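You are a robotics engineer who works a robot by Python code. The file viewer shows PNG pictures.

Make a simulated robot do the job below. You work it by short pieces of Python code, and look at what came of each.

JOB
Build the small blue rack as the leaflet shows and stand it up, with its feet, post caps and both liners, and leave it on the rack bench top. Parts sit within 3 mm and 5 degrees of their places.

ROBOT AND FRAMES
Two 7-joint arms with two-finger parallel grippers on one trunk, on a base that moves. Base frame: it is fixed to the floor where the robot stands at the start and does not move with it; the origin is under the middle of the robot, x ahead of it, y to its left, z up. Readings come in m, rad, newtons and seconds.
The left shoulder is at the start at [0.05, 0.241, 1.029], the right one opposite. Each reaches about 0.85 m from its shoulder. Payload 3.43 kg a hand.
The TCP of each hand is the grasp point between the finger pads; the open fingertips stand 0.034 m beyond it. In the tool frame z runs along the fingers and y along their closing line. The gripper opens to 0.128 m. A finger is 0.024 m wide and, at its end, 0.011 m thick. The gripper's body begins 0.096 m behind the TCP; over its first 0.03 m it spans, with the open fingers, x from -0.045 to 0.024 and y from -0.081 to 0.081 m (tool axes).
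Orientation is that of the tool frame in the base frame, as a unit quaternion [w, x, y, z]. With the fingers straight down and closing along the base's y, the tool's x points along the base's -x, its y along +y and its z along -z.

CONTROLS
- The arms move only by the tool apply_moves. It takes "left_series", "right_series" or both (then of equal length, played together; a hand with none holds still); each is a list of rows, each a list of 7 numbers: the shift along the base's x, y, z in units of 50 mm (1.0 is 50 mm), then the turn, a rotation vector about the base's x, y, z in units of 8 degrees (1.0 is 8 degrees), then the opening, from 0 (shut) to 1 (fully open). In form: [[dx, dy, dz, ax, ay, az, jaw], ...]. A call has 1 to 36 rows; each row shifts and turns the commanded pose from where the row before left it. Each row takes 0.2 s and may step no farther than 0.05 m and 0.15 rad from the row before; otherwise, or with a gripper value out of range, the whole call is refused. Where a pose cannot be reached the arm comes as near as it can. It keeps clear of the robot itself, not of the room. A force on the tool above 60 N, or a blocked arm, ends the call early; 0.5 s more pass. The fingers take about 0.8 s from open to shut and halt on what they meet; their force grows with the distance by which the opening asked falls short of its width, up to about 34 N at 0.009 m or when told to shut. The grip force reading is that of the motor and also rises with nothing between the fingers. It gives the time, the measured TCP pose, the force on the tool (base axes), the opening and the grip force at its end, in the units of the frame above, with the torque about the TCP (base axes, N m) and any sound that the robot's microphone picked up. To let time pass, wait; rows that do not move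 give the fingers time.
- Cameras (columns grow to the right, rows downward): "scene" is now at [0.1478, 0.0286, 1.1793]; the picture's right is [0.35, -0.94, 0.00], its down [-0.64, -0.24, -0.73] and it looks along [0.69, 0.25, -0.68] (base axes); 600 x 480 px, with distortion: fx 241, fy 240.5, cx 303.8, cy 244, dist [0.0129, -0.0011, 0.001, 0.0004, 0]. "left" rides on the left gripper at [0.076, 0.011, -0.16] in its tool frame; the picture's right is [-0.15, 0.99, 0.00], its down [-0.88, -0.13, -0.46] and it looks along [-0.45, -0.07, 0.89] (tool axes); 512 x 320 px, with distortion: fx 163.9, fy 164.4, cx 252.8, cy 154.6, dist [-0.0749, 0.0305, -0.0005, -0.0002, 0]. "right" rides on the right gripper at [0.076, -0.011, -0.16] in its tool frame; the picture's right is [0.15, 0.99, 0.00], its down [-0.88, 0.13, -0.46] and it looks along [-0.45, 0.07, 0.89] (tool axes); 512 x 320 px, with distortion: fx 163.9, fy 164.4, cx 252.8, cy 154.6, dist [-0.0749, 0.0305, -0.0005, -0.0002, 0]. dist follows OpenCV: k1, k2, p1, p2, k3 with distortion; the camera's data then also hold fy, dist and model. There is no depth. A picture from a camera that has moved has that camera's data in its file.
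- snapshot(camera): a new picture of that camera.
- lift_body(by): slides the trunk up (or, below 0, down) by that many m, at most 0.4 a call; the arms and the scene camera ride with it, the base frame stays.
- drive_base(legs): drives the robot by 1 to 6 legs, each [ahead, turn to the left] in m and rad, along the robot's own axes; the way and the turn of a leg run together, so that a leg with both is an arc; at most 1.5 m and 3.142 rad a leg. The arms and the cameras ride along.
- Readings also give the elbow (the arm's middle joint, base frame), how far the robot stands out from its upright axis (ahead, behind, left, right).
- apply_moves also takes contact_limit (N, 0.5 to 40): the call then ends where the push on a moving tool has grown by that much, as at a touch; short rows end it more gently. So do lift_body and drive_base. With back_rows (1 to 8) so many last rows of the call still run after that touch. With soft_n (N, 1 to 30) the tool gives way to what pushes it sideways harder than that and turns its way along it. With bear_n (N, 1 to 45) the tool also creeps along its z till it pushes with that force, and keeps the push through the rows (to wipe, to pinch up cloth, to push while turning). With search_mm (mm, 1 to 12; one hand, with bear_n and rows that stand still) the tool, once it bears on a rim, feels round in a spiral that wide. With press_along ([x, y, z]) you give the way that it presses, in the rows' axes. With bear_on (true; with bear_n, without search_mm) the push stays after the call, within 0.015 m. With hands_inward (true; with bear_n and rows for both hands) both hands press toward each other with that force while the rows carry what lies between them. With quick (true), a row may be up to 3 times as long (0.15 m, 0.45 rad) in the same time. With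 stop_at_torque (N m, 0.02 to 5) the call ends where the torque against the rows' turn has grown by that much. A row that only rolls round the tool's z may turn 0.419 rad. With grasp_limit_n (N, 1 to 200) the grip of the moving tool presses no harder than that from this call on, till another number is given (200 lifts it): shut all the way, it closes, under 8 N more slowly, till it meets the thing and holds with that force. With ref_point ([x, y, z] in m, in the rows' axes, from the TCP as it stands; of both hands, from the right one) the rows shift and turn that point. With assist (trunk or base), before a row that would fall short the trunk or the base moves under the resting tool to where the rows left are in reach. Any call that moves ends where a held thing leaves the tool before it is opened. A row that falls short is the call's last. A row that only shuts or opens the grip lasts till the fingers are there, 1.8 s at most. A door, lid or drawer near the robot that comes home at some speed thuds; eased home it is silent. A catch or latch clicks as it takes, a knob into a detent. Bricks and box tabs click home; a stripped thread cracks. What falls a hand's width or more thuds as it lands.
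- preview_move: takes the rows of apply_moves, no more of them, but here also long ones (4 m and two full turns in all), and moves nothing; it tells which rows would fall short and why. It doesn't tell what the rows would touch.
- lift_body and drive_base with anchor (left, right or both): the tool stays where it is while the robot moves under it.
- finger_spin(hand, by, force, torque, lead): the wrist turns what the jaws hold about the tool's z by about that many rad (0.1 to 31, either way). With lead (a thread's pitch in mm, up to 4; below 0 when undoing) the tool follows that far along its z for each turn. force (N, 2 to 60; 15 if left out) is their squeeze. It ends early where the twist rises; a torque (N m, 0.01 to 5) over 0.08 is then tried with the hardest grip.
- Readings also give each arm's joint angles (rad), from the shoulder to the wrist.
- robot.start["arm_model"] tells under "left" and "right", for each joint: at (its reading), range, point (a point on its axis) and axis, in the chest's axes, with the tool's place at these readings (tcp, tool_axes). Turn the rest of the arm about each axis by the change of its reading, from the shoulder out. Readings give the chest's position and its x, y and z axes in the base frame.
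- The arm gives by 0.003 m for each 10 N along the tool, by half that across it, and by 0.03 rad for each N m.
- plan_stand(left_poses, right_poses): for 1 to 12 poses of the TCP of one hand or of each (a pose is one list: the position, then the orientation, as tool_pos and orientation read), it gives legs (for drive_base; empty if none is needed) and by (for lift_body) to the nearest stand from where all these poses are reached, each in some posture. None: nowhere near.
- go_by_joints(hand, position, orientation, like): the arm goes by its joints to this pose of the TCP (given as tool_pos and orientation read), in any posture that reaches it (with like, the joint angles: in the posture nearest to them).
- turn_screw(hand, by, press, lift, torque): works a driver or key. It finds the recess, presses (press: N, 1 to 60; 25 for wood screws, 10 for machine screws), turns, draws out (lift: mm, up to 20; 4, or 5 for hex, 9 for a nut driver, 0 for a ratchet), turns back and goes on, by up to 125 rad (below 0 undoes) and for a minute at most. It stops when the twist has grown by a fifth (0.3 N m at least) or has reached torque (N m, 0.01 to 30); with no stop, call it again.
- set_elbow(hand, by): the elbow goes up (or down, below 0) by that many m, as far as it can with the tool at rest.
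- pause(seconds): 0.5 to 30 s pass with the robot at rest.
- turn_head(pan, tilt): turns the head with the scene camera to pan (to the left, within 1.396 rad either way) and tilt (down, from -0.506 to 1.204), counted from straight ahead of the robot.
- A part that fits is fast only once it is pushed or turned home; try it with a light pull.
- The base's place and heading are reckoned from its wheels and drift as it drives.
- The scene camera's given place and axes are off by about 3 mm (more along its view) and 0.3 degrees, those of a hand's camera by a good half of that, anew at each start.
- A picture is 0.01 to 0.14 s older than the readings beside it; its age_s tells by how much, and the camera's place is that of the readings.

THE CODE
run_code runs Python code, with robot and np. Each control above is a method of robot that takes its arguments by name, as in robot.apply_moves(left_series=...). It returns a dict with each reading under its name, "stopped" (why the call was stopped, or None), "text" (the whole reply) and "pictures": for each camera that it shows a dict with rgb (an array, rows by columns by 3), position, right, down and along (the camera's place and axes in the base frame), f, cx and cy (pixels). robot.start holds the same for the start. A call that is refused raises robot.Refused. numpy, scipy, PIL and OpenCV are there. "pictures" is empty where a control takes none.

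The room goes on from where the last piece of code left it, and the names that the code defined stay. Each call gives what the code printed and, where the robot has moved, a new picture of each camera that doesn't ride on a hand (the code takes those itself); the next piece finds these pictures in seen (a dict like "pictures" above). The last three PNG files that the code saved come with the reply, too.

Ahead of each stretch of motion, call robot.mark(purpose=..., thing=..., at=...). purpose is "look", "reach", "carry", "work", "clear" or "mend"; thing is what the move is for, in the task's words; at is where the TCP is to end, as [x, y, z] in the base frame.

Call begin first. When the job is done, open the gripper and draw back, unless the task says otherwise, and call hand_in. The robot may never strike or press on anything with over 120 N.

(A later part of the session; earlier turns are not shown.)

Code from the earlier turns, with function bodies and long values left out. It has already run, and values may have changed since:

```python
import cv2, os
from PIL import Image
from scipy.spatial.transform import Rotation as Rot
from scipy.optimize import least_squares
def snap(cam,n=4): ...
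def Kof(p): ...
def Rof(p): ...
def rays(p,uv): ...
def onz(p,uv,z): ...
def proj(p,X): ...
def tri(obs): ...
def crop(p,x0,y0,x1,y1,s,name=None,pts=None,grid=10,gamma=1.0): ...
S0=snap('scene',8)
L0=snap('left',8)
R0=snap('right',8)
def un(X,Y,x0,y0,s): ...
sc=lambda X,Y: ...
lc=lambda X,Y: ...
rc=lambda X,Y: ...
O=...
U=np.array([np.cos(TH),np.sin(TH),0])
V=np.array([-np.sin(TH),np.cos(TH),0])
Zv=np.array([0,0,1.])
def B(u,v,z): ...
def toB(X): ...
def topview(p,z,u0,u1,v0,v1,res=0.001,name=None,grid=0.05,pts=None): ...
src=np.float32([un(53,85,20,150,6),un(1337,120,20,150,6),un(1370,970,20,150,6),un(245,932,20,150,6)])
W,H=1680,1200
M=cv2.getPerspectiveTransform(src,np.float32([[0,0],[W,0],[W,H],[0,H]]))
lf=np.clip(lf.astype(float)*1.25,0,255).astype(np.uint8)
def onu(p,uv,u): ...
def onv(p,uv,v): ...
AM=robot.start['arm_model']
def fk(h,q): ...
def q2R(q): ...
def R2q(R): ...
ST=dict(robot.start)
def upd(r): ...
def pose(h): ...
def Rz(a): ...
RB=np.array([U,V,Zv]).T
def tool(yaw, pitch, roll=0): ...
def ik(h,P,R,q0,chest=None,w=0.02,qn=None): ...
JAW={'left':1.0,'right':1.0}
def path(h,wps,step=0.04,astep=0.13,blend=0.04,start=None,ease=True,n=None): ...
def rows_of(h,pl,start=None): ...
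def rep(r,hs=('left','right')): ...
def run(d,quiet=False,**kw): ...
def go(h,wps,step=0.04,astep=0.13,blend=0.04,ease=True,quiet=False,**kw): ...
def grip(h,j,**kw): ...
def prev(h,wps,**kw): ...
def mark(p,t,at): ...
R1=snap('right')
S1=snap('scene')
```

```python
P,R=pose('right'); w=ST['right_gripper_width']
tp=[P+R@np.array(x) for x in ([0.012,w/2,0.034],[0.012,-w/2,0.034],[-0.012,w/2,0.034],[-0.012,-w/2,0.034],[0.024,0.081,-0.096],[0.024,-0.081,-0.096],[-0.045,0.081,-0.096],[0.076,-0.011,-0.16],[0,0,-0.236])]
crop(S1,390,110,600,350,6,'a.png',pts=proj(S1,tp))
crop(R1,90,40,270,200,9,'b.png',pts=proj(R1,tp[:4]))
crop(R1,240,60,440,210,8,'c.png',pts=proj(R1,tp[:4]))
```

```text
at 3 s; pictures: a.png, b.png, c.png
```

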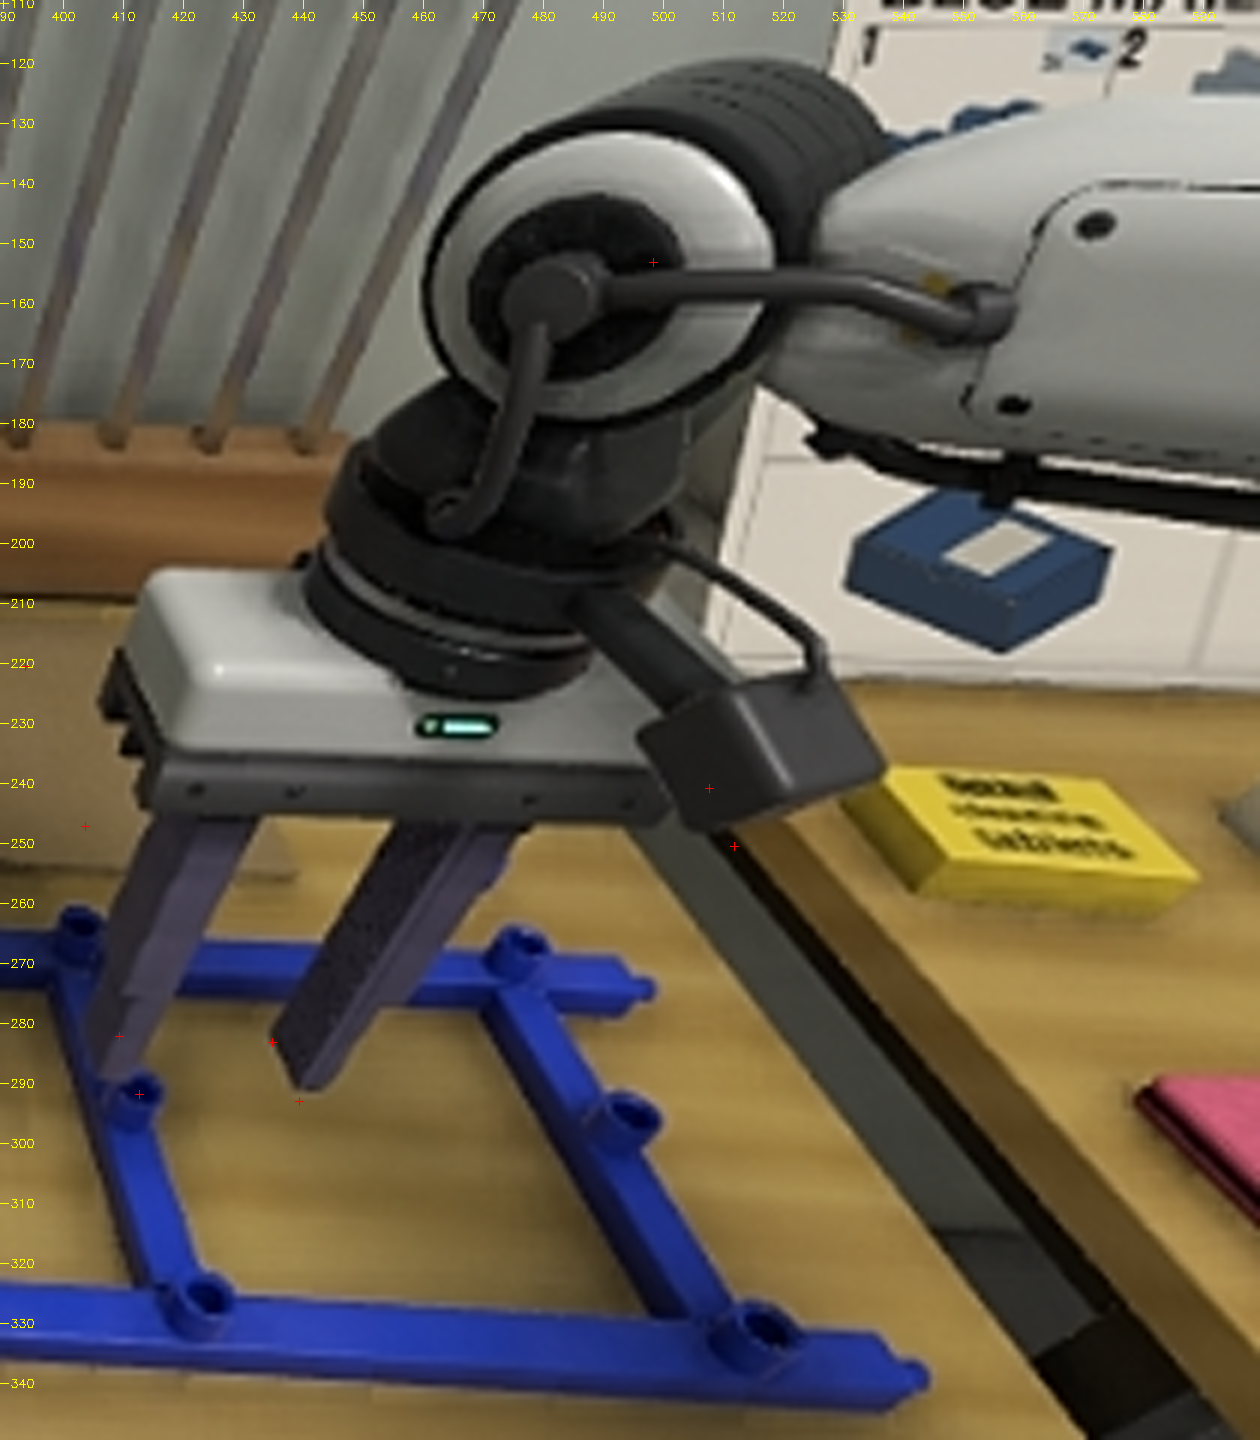

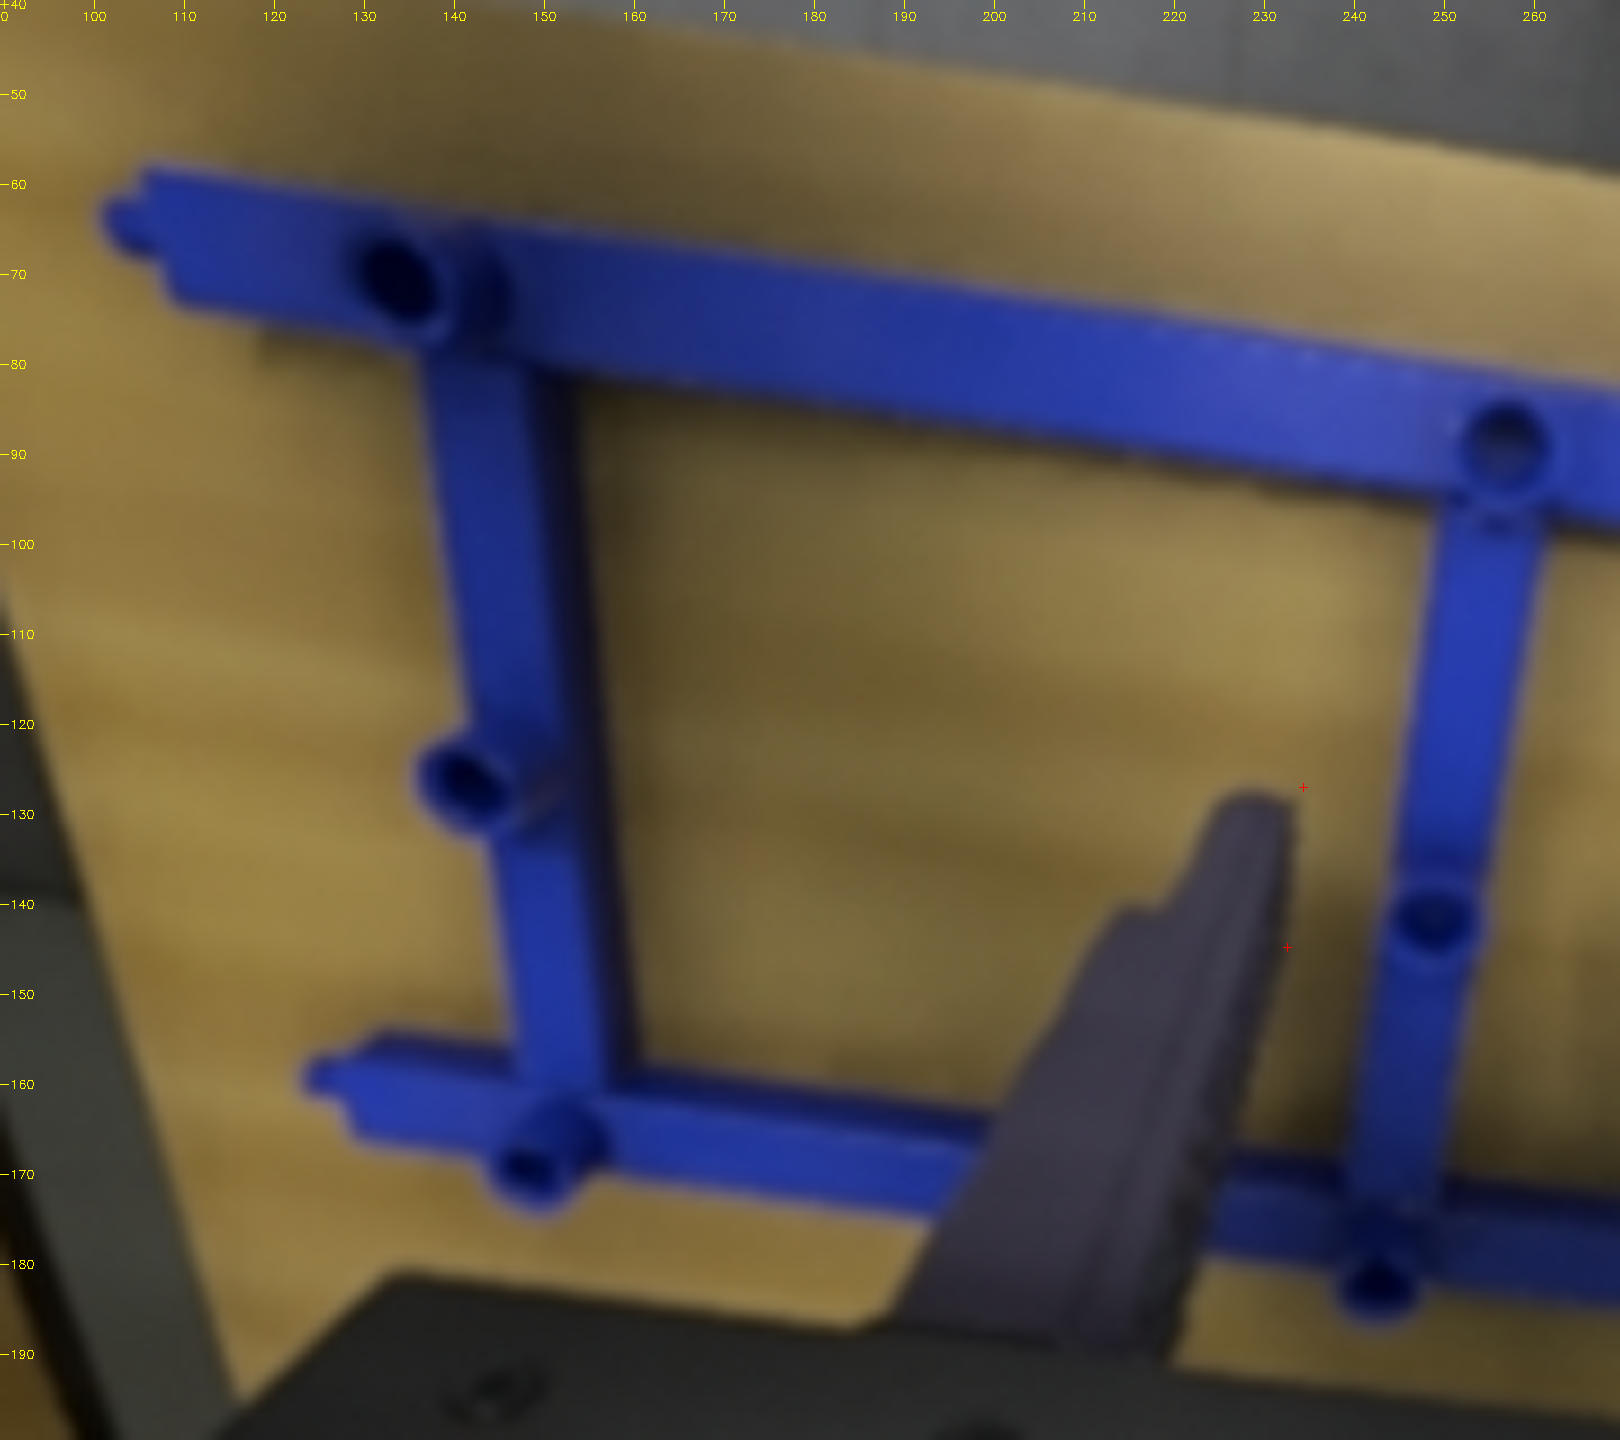

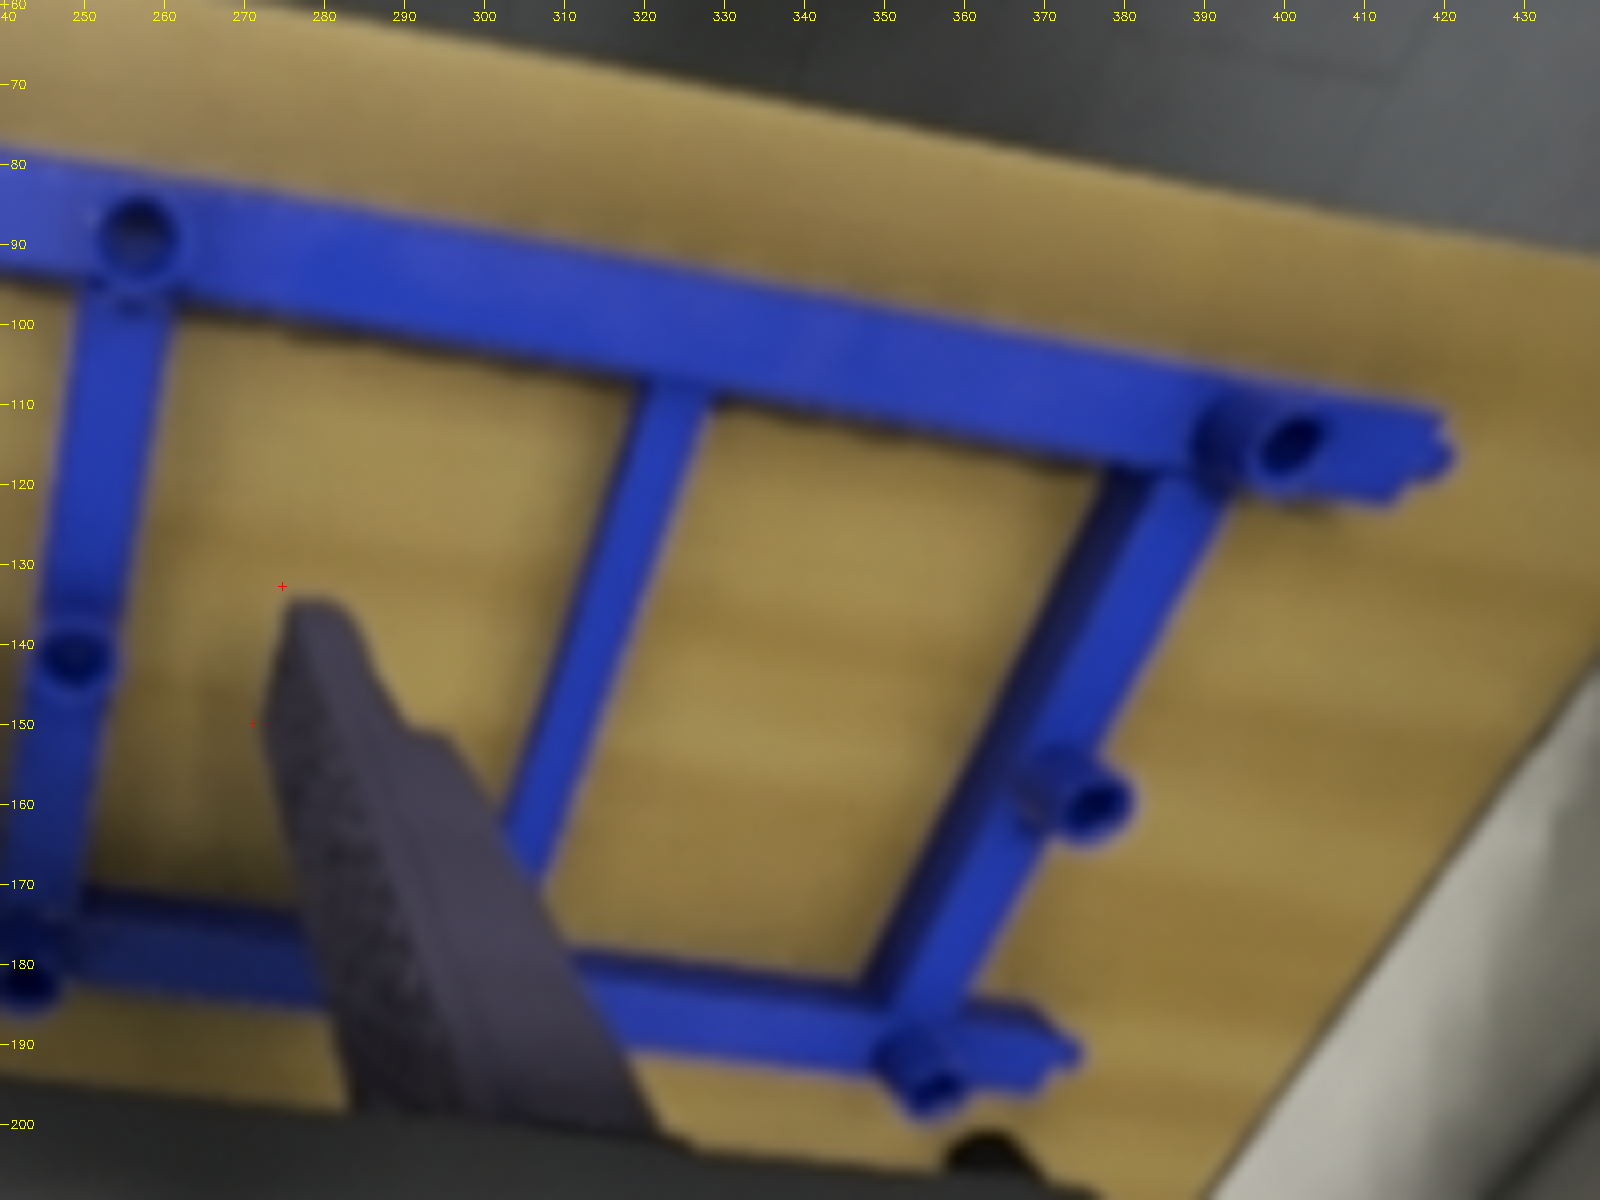

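```python
CAL={'scene':np.zeros(6),'left':np.zeros(6),'right':np.zeros(6)}
def cal(p,c=None):
    c=CAL[p['cam']] if c is None else c
    raw=p.get('raw',p); R=Rof(raw); q=dict(raw); q['raw']=raw
    q['position']=np.array(raw['position'])+R@c[:3]; R2=R@Rot.from_rotvec(c[3:]).as_matrix()
    q['right'],q['down'],q['along']=R2.T; return q
b9=lambda X,Y:un(X,Y,90,40,9); c8=lambda X,Y:un(X,Y,240,60,8); a6=lambda X,Y:un(X,Y,390,110,6)
obs=[]
for k,o in O.items():
    for p,uv in o:
        if len(k)==2 and p is S0 and k[0]!='L': continue
        obs.append((k,p,uv,0.4 if len(k)==2 else 0.6))
for k,uv in dict(Rn=b9(398,280),Rm=b9(468,785),Rf=b9(533,1172),Mn=b9(1505,447),Mm=b9(1433,920),Mf=b9(1378,1288),Ln=c8(1293,445),Lm=c8(1095,802),Lf=c8(935,1088)).items(): obs.append((k,R1,uv,0.3))
for k,uv in dict(Mf=a6(79,926),Rf=a6(520,947),Rm=a6(632,1113),Rn=a6(765,1326),Mn=a6(207,1295),Mm=a6(137,1093)).items(): obs.append((k,S1,uv,0.3))
obs.append(('corner',R1,un(184,67,0,0,3),0.6)); obs.append(('leafBR',R1,un(1336,414,0,0,3),0.8)); obs.append(('leafbase',R1,un(1171,634,0,0,3),0.6))
free=[k for k in O if len(k)>2]
tipobs=[(tp[1],S1,a6(300,1092),0.7),(tp[3],S1,a6(270,1035),0.7),(tp[1],R1,b9(1298,792),0.7),(tp[0],R1,c8(288,596),0.7)]
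def lattice(x):
    u,v,z,yaw,d1,d2,du=x; out={}
    for t,dv in zip('LMR',(d1,0,-d2)):
        for s,k in zip('nmf',(-1,0,1)): out[t+s]=B(u,v,z)+Rz(yaw)@B(k*du,dv,0)
    return out
def res(x,show=False):
    C={'scene':x[:6],'left':x[6:12],'right':x[12:18]}; X=lattice(x[18:25])
    for i,k in enumerate(free): X[k]=x[25+3*i:28+3*i]
    r=[]
    for k,p,uv,s in obs:
        e=proj(cal(p,C[p['cam']]),X[k])[0]-uv; r+=list(e/s)
        if show: print(k,p['cam'],np.round(e,1),end='; ')
    for Xp,p,uv,s in tipobs: r+=list((proj(cal(p,C[p['cam']]),Xp)[0]-uv)/s)
    r+=list(x[:6]/[.002,.002,.004,.004,.004,.004])+list(x[6:18]/([.0012,.0012,.002,.002,.002,.002]*2))
    return np.array(r)
x0=np.r_[np.zeros(18),0.479,-0.24,0.74,0,0.227,0.174,0.08,np.concatenate([tri(O[k])[0] for k in free])]
s=least_squares(res,x0,x_scale='jac',loss='soft_l1'); res(s.x,True)
print();print(s.x[:18].reshape(3,6)); print(s.x[18:25]); cov=np.linalg.inv(s.jac.T@s.jac); print(np.sqrt(np.diag(cov))[:25])
for i,k in enumerate(free): print(k,toB(s.x[25+3*i:28+3*i]))
```

```text
Lf scene [-0.1  0.6]; Lf left [0.1 0.1]; Lm scene [-0.1  0.2]; Lm left [-0.2 -0.6]; Lm right [0.  0.1]; Ln scene [0.5 0.6]; Ln left [ 0.3 -0.3]; Ln right [0.3 0.1]; Mf left [0.2 0.4]; Mf right [0.2 0.5]; Mm left [0.3 0.2]; Mm right [ 0.  -0.5]; Mn left [-0.6  0.1]; Mn right [-0.1  0.5]; Rf right [0.2 0.8]; Rm left [0.4 0.2]; Rm right [ 0.5 -0.1]; Rn left [-1.2  0.1]; Rn right [0.5 0. ]; corner scene [-0.9  0.3]; corner left [ 0.3 -0. ]; corner right [-0.2  0.4]; foot scene [ 0.2 -0. ]; foot left [ 0.3 -0.2]; leafBR scene [ 0.  -0.1]; leafBR left [ 0.2 -0.1]; leafBR right [-0.3 -0.1]; leafBL scene [-0. -0.]; leafBL left [-0.   0.1]; leafBL right [ 0.1 -0.2]; leafTR scene [-0.1 -0.1]; leafTR right [-0.1 -0.1]; leafbase scene [-0.1  0.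 ]; leafbase left [-0.1 -0.2]; leafbase right [-0.1  0. ]; cornerL scene [-0.1 -0.1]; cornerL right [-0.1 -0.1]; Rn right [-0.2  0.1]; Rm right [0.3 0. ]; Rf right [-0.2 -0.2]; Mn right [ 0.2 -0. ]; Mm right [ 0.1 -0. ]; Mf right [ 0.  -0.6]; Ln right [-0.1  0. ]; Lm right [-0.2  0.5]; Lf right [0.1 0. ]; Mf scene [ 0.6 -0. ]; Rf scene [ 0.5 -0.4]; Rm scene [-0.4  0.1]; Rn scene [-0.   0.2]; Mn scene [-0.  0.]; Mm scene [ 0.1 -0.6]; corner right [-0.3 -0.1]; leafBR right [ 0.1 -0. ]; leafbase right [-0.   0.1]; 
[[ 0.0023  0.0039  0.0018  0.0001  0.0001 -0.0004]
 [ 0.0018  0.0006 -0.001  -0.0011  0.0025 -0.0011]
 [ 0.0004 -0.0008  0.0003 -0.001   0.0008  0.0012]]
[ 0.4811 -0.2415  0.7326 -0.0176  0.2298  0.1741  0.0816]
[0.0016 0.0019 0.0015 0.0032 0.0022 0.002  0.0019 0.0011 0.0017 0.0018 0.0025 0.002  0.0007 0.0007 0.0013 0.0013 0.0013 0.0019 0.0008 0.0007 0.0016
 0.1172 0.0009 0.0008 0.0004]
corner [ 0.3572 -0.5245  0.6983]
foot [0.6057 0.0441 0.7156]
leafBR [0.4279 0.1195 0.7053]
leafBL [0.4248 0.5434 0.702 ]
leafTR [0.581  0.1242 0.9621]
leafbase [0.6192 0.1224 0.7031]
cornerL [0.3583 0.6128 0.6973]
at 3 s; pictures: none, as the robot has not moved
```

```python
CAL['scene'],CAL['left'],CAL['right']=s.x[:6].copy(),s.x[6:12].copy(),s.x[12:18].copy()
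go('right',[(B(0.455,-0.2415,0.746),tool(0,90),0.34)],step=0.03)
r=go('right',[(B(0.455,-0.2415,0.727),None,None)],step=0.003,ease=False,contact_limit=2.5)
print(r['text'])
```

```text
right B [ 0.4555 -0.2417  0.744 ] F [1.  0.3 0.4] T [-0.01 -0.02 -0.01] w 0.048 g 0.1 elb [ 0.232 -0.413  1.08 ] q [ 1.77  0.35 -2.02  1.46 -1.33  1.21 -2.41]
t 4.8 chest z 1.0311 ["right joints allow a turn about the tool's z of: [5.585, -0.524]"]
STOPPED stopped in row 6 (right hand): the force on the tool changed by as much as was asked; the commanded pose now lies on the row's line, as far along as the tool got
right B [ 0.4557 -0.2391  0.7343] F [-0.4 -0.9  0.5] T [ 0.   -0.02 -0.01] w 0.0441 g 0.1 elb [ 0.236 -0.415  1.073] q [ 1.75  0.34 -2.03  1.46 -1.34  1.2  -2.41]
t 6.4 chest z 1.0311 ["right joints allow a turn about the tool's z of: [5.585, -0.524]", "stopped in row 6 (right hand): the force on the tool changed by as much as was asked; the commanded pose now lies on the row's line, as far along as the tool got"]
time_s: 6.4
left_tool_pos: [0.4153, 0.1499, 1.1633]
left_orientation: [0.0, -0.001, 1.0, 0.0]
left_ft_force: [-0.3, 0.4, 0.5]
left_ft_torque: [0.0, 0.02, 0.03]
left_gripper_width: 0.1279
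left_finger_force: 0.1
left_joint angles: [2.485, 0.4, -1.791, 1.197, 2.321, -2.007, 0.874]
left_elbow: [0.2336, 0.3442, 1.2594]
right_tool_pos: [0.5059, -0.0945, 0.7343]
right_orientation: [-0.001, -0.148, 0.989, 0.002]
right_ft_force: [-0.1, -1.0, 0.5]
right_ft_torque: [0.01, -0.02, -0.01]
right_gripper_width: 0.0441
right_finger_force: 0.1
right_joint angles: [1.749, 0.342, -2.03, 1.456, -1.339, 1.199, -2.407]
right_elbow: [0.3476, -0.3272, 1.0728]
right joints allow a turn about the tool's z of: [5.585, -0.524]
trunk travel left (down, up): [-0.201, 0.2]
robot x, y, heading: [0.0011, 0.0007, -0.002]
stands out: [0.554, 0.28, 0.414, 0.4]
chest position: [0.0, 0.0, 1.0311]
chest axes: [[1.0, 0.0, 0.0001], [0.0, 1.0, 0.0], [-0.0001, 0.0, 1.0]]
head pan, tilt: [0.353, 0.752]
stopped in row 6 (right hand): the force on the tool changed by as much as was asked; the commanded pose now lies on the row's line, as far along as the tool got
at 6 s; pictures: scene
```

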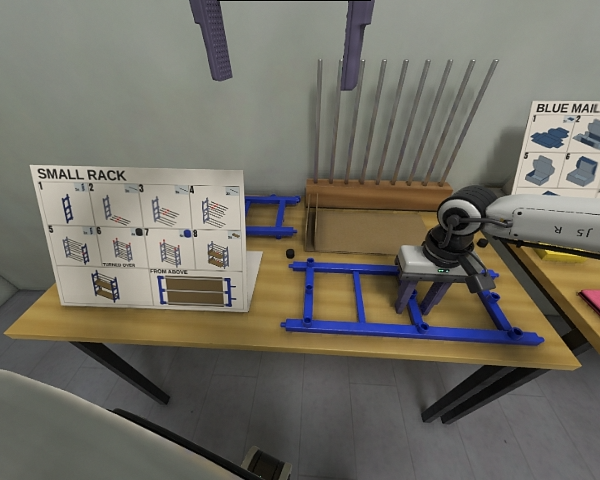

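```python
ZB=0.700
mark('reach','first side frame',B(0.455,-0.2415,0.7375))
go('right',[(B(0.455,-0.2415,0.7375),tool(0,90),0.3)],ease=False)
grip('right',0.0)
R2=cal(snap('right'))
topview(R2,0.7335,0.33,0.65,-0.53,0.1,0.0004,'b.png',pts=[toB(x) for x in lattice(s.x[18:25]).values()])
print(toB(R2['raw']['position']))
```

```text
right B [ 0.4534 -0.2421  0.7375] F [-0.4  0.4  0.7] T [ 0.03  0.   -0.03] w 0.0379 g 0.0 elb [ 0.232 -0.416  1.075] q [ 1.76  0.35 -2.03  1.47 -1.35  1.2  -2.4 ]
t 7.1 chest z 1.0311 ["right joints allow a turn about the tool's z of: [5.585, -0.524]"]
right B [ 0.4534 -0.2421  0.7376] F [-0.4  1.   0.7] T [-0.16 -0.1  -0.02] w 0.0186 g 34.0 elb [ 0.232 -0.417  1.077] q [ 1.76  0.35 -2.03  1.47 -1.35  1.2  -2.4 ]
t 7.9 chest z 1.0311 ["right joints allow a turn about the tool's z of: [5.585, -0.524]"]
[ 0.3785 -0.2552  0.8978]
at 8 s; pictures: scene, b.png
```

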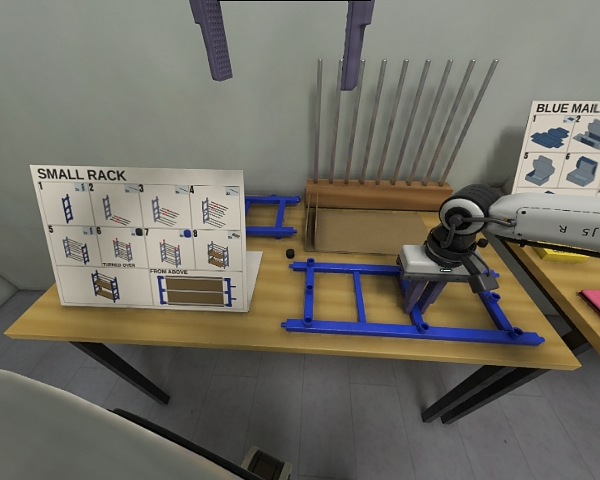

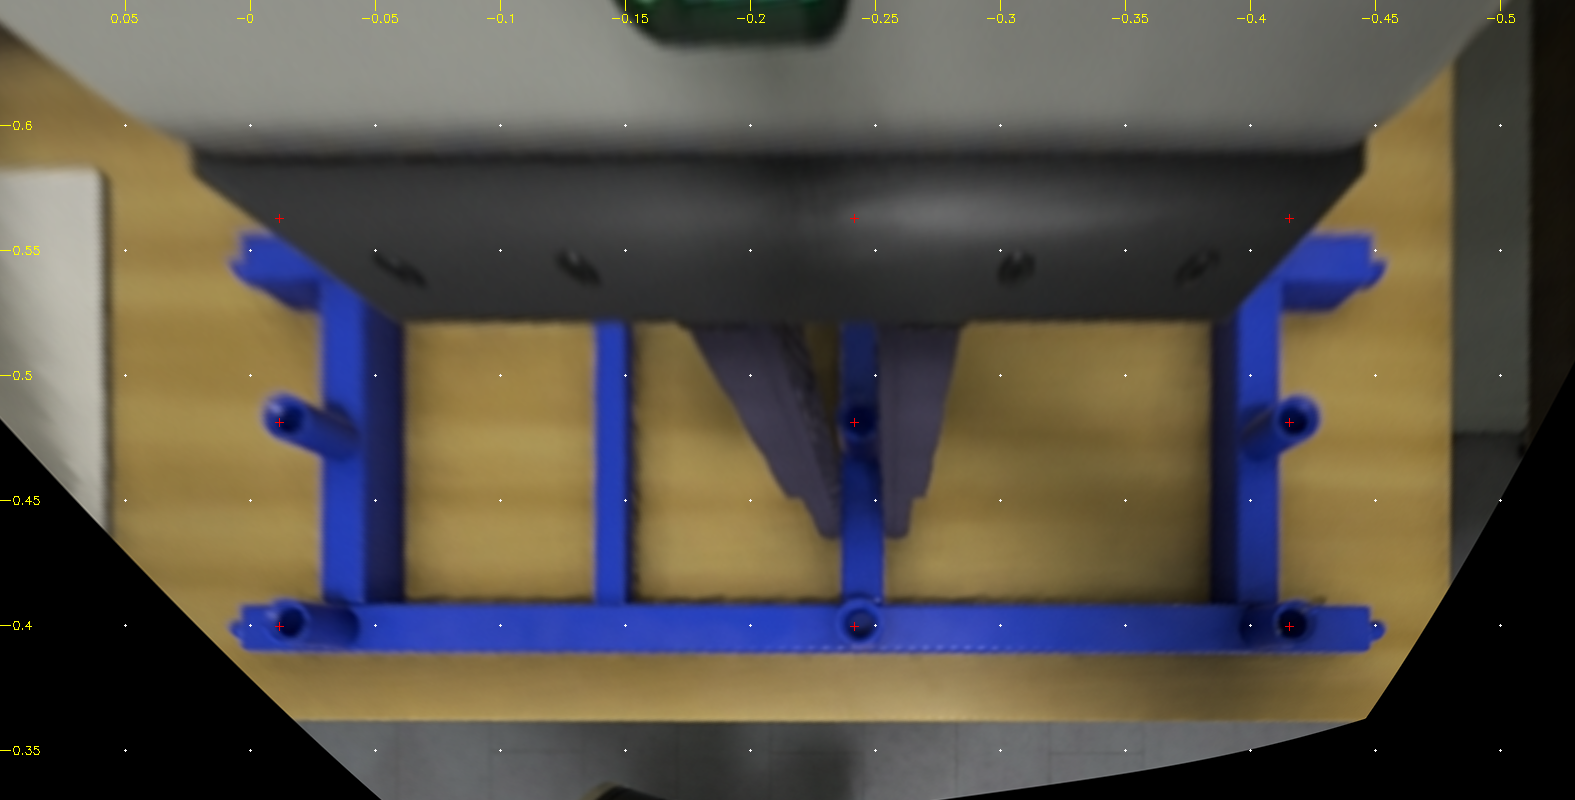

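```python
mark('carry','first side frame',B(0.5296,-0.2265,0.738))
go('right',[(B(0.46,-0.24,0.835),tool(0,90),0),(B(0.485,-0.235,0.85),tool(-90,90),0),(B(0.5296,-0.2265,0.83),tool(-180,90),0),(B(0.5296,-0.2265,0.755),None,0)],step=0.03,astep=0.12,blend=0.03)
R3=cal(snap('right'))
topview(R3,0.751,0.33,0.65,-0.55,0.08,0.0004,'b.png')
```

```text
right B [ 0.5313 -0.2265  0.7563] F [-0.1  0.7 -1.8] T [ 0.03 -0.04 -0.01] w 0.0186 g 34.4 elb [ 0.268 -0.337  1.088] q [ 1.79  0.06 -2.2   0.99 -1.02  1.21  0.45]
t 15.1 chest z 1.0326 ["right joints allow a turn about the tool's z of: [2.618, -3.491]"]
at 15 s; pictures: scene, b.png
```

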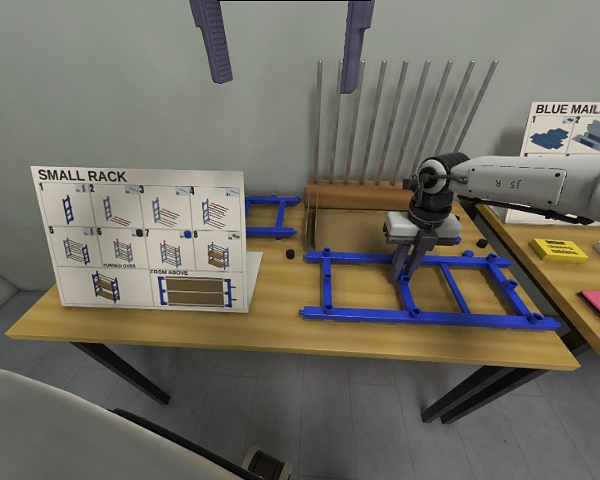

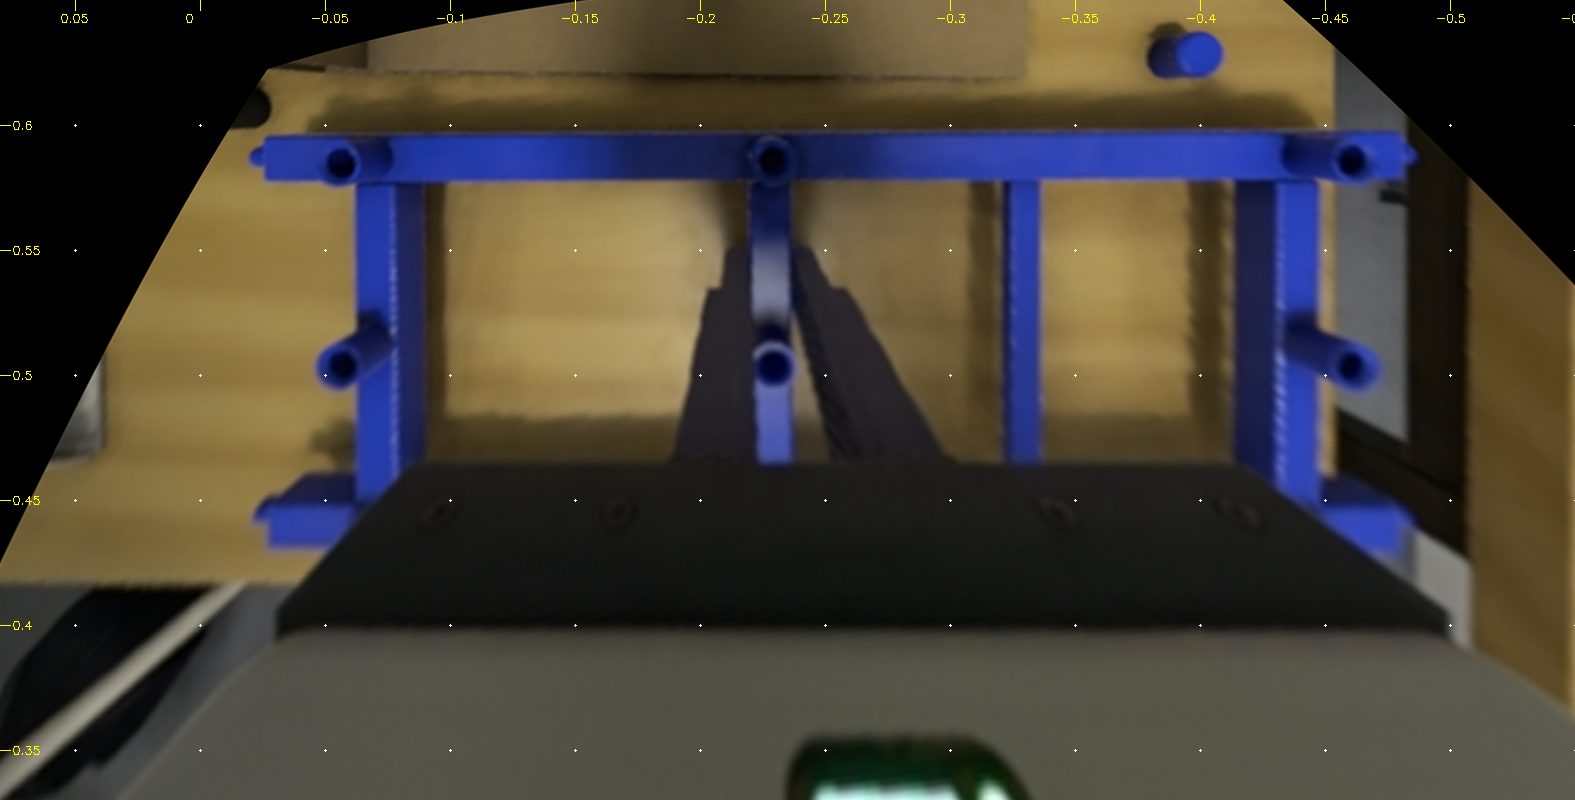

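```python
P,R=pose('right')
go('right',[(B(0.5305,-0.2265,0.7372),None,0)],step=0.01,contact_limit=6)
mark('clear','first side frame',B(0.50,-0.25,0.88))
go('right',[(None,None,0.3)],ease=False); 
go('right',[(B(0.5305,-0.2265,0.78),None,0.3),(B(0.52,-0.26,0.88),tool(-150,90),0.3)])
R4=cal(snap('right'));S4=cal(snap('scene'))
crop(R4,0,0,512,230,3,'a.png',grid=20)
topview(R4,0.7335,0.33,0.85,-0.55,0.08,0.0004,'b.png')
```

```text
right B [ 0.5298 -0.2271  0.7382] F [0.9 0.3 1.8] T [ 0.14  0.17 -0.07] w 0.0186 g 34.3 elb [ 0.271 -0.339  1.08 ] q [ 1.76  0.05 -2.21  0.98 -1.03  1.19  0.46]
t 16.3 chest z 1.0327 ["right joints allow a turn about the tool's z of: [2.618, -3.491]"]
right B [ 0.5287 -0.2278  0.7363] F [1.3 0.2 0.2] T [-0.02  0.03  0.01] w 0.0385 g 0.1 elb [ 0.268 -0.339  1.081] q [ 1.76  0.06 -2.22  1.   -1.03  1.17  0.47]
t 17.3 chest z 1.0326 ["right joints allow a turn about the tool's z of: [2.618, -3.491]"]
right B [ 0.5215 -0.2601  0.8805] F [-0.2 -0.3  0.3] T [-0.05 -0.02  0.04] w 0.0385 g 0.0 elb [ 0.24  -0.364  1.144] q [ 1.97  0.18 -2.06  1.03 -1.03  1.45 -0.1 ]
t 19.2 chest z 1.0326 ["right joints allow a turn about the tool's z of: [3.316, -2.967]"]
at 19 s; pictures: scene, a.png, b.png
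```

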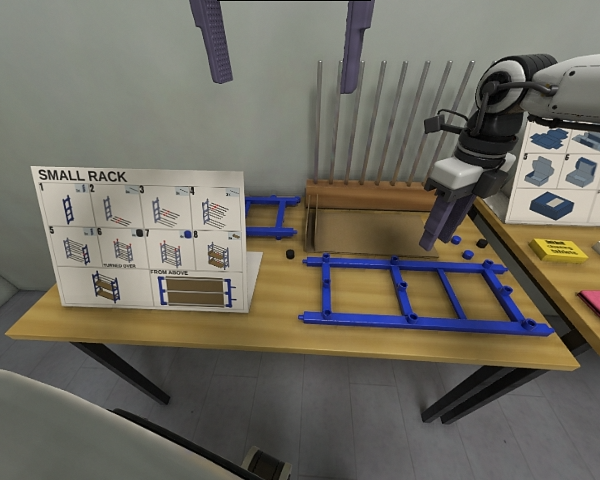

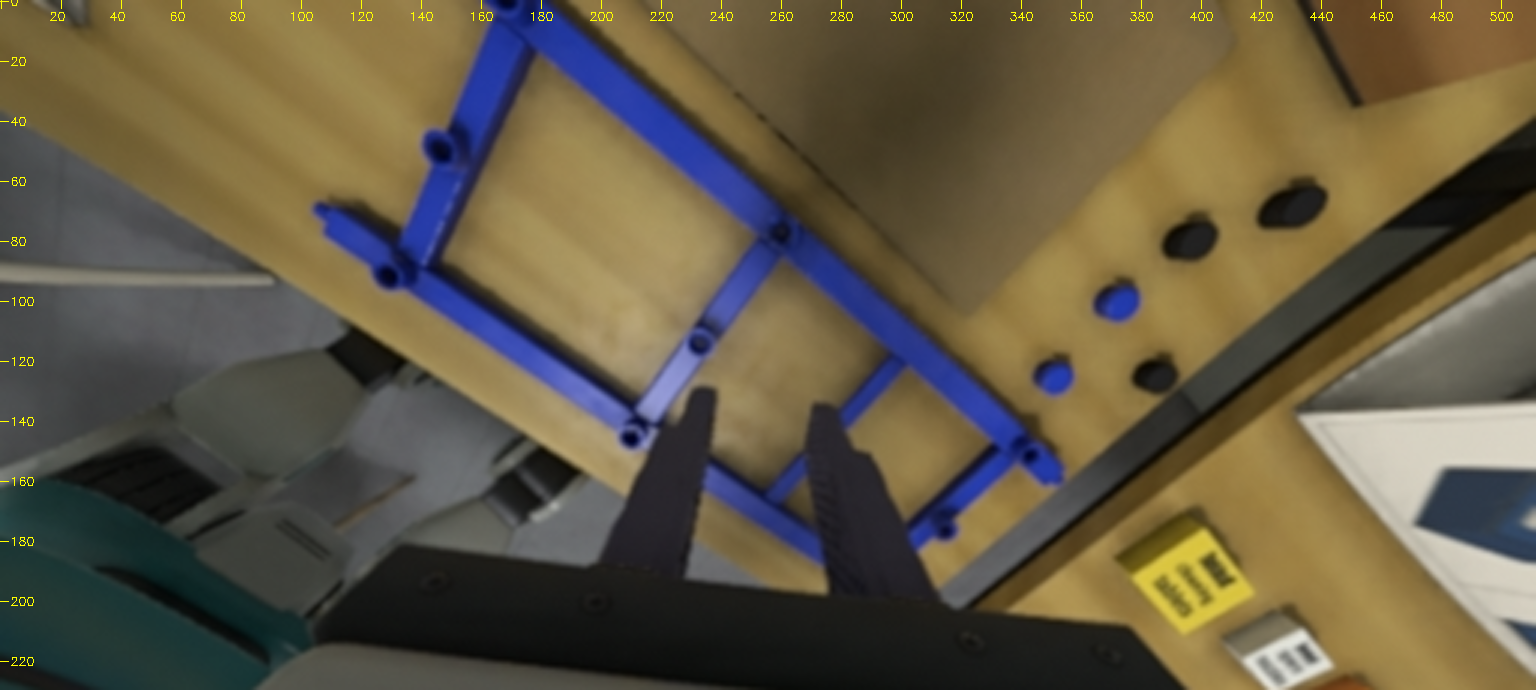

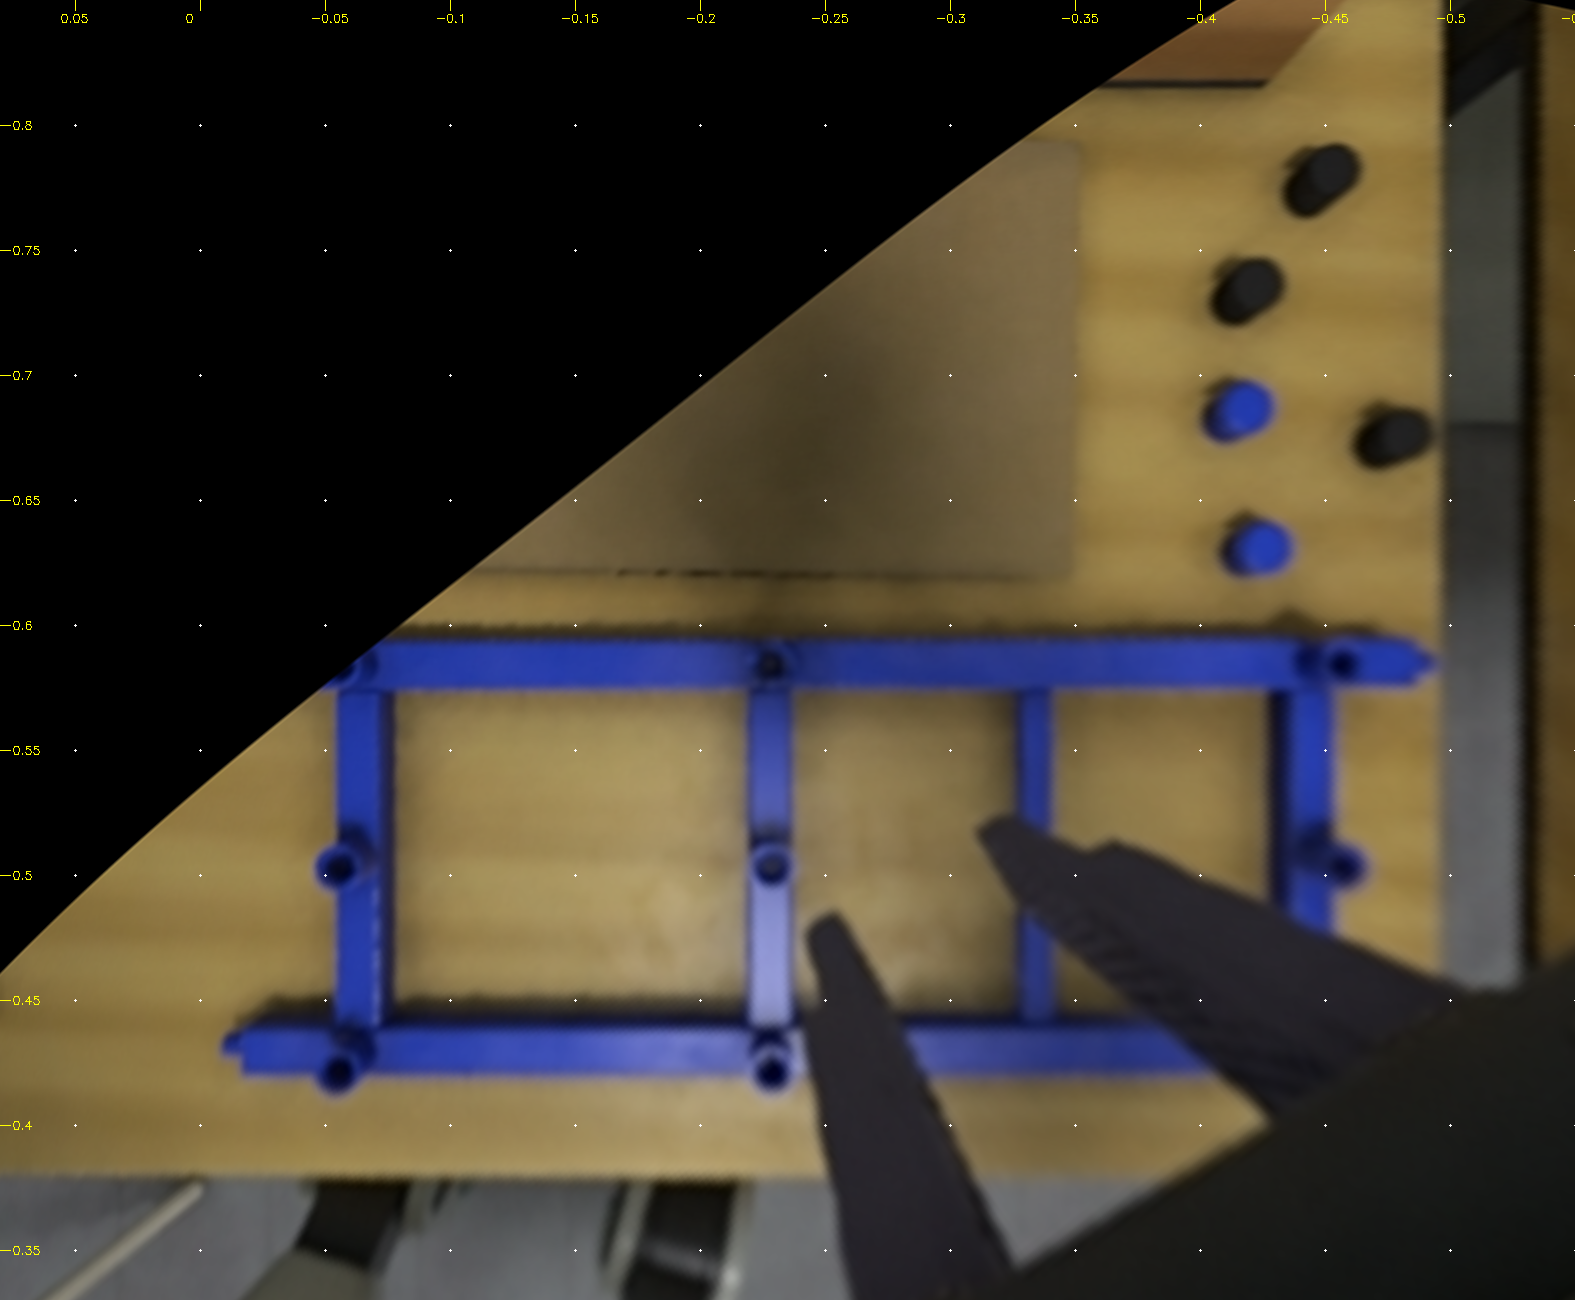

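```python
r3=lambda X,Y:un(X,Y,0,0,3)
crop(S4,280,190,570,350,6,'a.png')
print('rods',[toB(onu(S4,[un(X,Y,280,40,6)],0.875))[0] for X,Y in[(242,118),(1297,118)]])
c6=lambda X,Y:un(X,Y,280,40,6)
S0c=cal(S0)
print('stand bottom',toB(onz(S0c,[c6(155,1007),c6(977,1030)],0.70)), 'R4', toB(onz(R4,[r3(1357,105)],0.70)))
for u in (0.86,0.865,0.87,0.875,0.88): print(u,toB(onu(S0c,[c6(213,853),c6(242,118),c6(967,872),c6(1297,118)],u)).ravel())
print('stand top',toB(onu(S0c,[c6(157,868),c6(1039,900)],0.845)))
for z in (0.785,0.79): print(toB(onz(S0c,[c6(160,830),c6(1005,855),c6(157,868),c6(1039,900),c6(213,853),c6(967,872)],z)).ravel())
def chestof(u,v,hd,z): return (B(u,v,z),RB@Rz(hd))
def segdist2d(a,b,c,ztop,rad):
    # clearance of capsule a-b to a vertical rod at c (bench coords) with top ztop
    t=np.linspace(0,1,25)[:,None]; P=a+(b-a)*t
    d=np.hypot(np.hypot(P[:,0]-c[0],P[:,1]-c[1]),np.maximum(0,P[:,2]-ztop)); return d.min()-rad-0.005
TV=[-0.458,-0.229,-0.056]; TU=[0.585,0.503,0.421]
def evalstand(u,v,hd,z,pit=40,show=False,yp=(-22,-20,-15),yi=(-40,-45,-60)):
    ch=chestof(u,v,hd,z); q=np.array([1.7,0.4,-1.6,1.2,2.3,-1.0,0.9]); standing=[]; worst=1
    for i in range(9):
        t,k=divmod(i,3)
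        for nm,P,R in(('pick',B(0.87,-0.42+0.05*i,0.825),tool(yp[t],pit)),('put',B(TU[k],TV[t],0.84),tool(yi[t],pit))):
            qn=q.copy(); qn[2]=-1.5
            q,e,a,pts=ik('left',P,R,q,ch,qn=qn); pb=toB(pts)
            cl=min([1]+[min(segdist2d(pb[1],pb[3],c,1.11,0.055),segdist2d(pb[3],pb[5],c,1.11,0.05)) for c in standing])
            if show: print(i,nm,'e %.4f'%e,'cl %.3f'%cl,np.round(q,2),'elb',np.round(pb[3],2),'d %.3f'%np.linalg.norm(pb[5]-pb[1]))
        standing.append((TU[k],TV[t]))
evalstand(0.09,-0.17,-32,1.1,show=True)
```

```text
rods [array([ 0.875 , -0.0171,  1.1069]), array([ 0.875 , -0.4218,  1.107 ])]
stand bottom [[ 0.8418  0.0138  0.7   ]
 [ 0.8441 -0.4478  0.7   ]] R4 [[ 0.842  -0.4484  0.7   ]]
0.86 [ 0.86   -0.0163  0.7888  0.86   -0.0172  1.1049  0.86   -0.4141  0.789   0.86   -0.4135  1.105 ]
0.865 [ 0.865  -0.0163  0.786   0.865  -0.0171  1.1044  0.865  -0.4168  0.7863  0.865  -0.4163  1.1045]
0.87 [ 0.87   -0.0163  0.7833  0.87   -0.0171  1.1039  0.87   -0.4196  0.7836  0.87   -0.419   1.104 ]
0.875 [ 0.875  -0.0163  0.7806  0.875  -0.0171  1.1034  0.875  -0.4224  0.7809  0.875  -0.4218  1.1035]
0.88 [ 0.88   -0.0163  0.7779  0.88   -0.0171  1.1029  0.88   -0.4252  0.7781  0.88   -0.4246  1.1031]
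stand top [[ 0.845   0.0133  0.7872]
 [ 0.845  -0.448   0.782 ]]
[ 0.8914  0.0139  0.785   0.8871 -0.4451  0.785   0.8489  0.0135  0.785   0.8397 -0.4447  0.785   0.8669 -0.0163  0.785   0.8674 -0.4182  0.785 ]
[ 0.8819  0.0135  0.79    0.8777 -0.4396  0.79    0.8399  0.0131  0.79    0.8309 -0.4393  0.79    0.8577 -0.0163  0.79    0.8581 -0.413   0.79  ]
0 pick e 0.0000 cl 1.000 [ 1.55  0.19 -2.14  0.74  1.1  -0.63  1.25] elb [ 0.54 -0.12  1.08] d 0.584
0 put e 0.0000 cl 1.000 [ 1.47  0.36 -1.81  1.8   0.51 -1.24  1.61] elb [ 0.56 -0.07  1.07] d 0.411
1 pick e 0.0000 cl 0.140 [ 1.35  0.44 -1.59  1.    0.68 -0.83  1.13] elb [ 0.56 -0.04  1.04] d 0.554
1 put e 0.0000 cl 0.192 [ 1.26  0.25 -1.63  1.93  0.36 -1.54  1.57] elb [ 0.54 -0.1   1.  ] d 0.381
2 pick e 0.0000 cl 0.182 [ 1.27  0.61 -1.45  1.19  0.6  -0.87  1.09] elb [0.56 0.01 1.02] d 0.528
2 put e 0.0000 cl 0.180 [ 1.15  0.08 -1.62  1.99  0.28 -1.77  1.62] elb [ 0.5  -0.14  0.97] d 0.367
3 pick e 0.0000 cl 0.220 [ 1.2   0.74 -1.37  1.33  0.57 -0.91  1.09] elb [0.56 0.05 1.02] d 0.505
3 put e 0.0000 cl 0.304 [ 1.08  1.22 -1.53  2.43  0.3  -1.05  1.3 ] elb [0.5  0.19 1.04] d 0.250
4 pick e 0.0000 cl 0.080 [ 1.21  0.89 -1.43  1.43  0.6  -0.86  1.11] elb [0.55 0.1  1.03] d 0.486
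4 put e 0.0343 cl 0.161 [ 1.19  1.04 -1.79  2.51  0.13 -1.27  1.52] elb [0.53 0.14 1.03] d 0.227
5 pick e 0.0000 cl 0.112 [ 1.24  1.03 -1.49  1.51  0.63 -0.78  1.11] elb [0.54 0.14 1.04] d 0.471
5 put e 0.0604 cl 0.129 [ 1.01  0.56 -1.93  2.51 -0.11 -1.85  1.69] elb [0.53 0.01 0.95] d 0.227
6 pick e 0.0000 cl 0.136 [ 1.12  1.12 -1.35  1.57  0.6  -0.83  1.12] elb [0.52 0.16 1.04] d 0.460
6 put e 0.0002 cl 0.226 [ 1.12  1.97 -1.7   2.34  1.53 -0.19 -0.26] elb [0.34 0.31 1.14] d 0.274
7 pick e 0.0000 cl 0.050 [ 1.04  1.24 -1.3   1.6   0.64 -0.75  1.06] elb [0.5  0.2  1.05] d 0.453
7 put e 0.0113 cl 0.176 [ 0.67  2.09 -1.6   2.51  1.67  0.15 -0.5 ] elb [0.33 0.29 1.21] d 0.227
8 pick e 0.0000 cl 0.081 [ 0.87  1.34 -1.13  1.6   0.72 -0.66  0.95] elb [0.48 0.22 1.05] d 0.453
8 put e 0.0420 cl 0.191 [ 1.13  2.28 -2.24  2.51  0.25  0.19  0.52] elb [0.24 0.31 1.17] d 0.227
at 19 s; pictures: a.png
```

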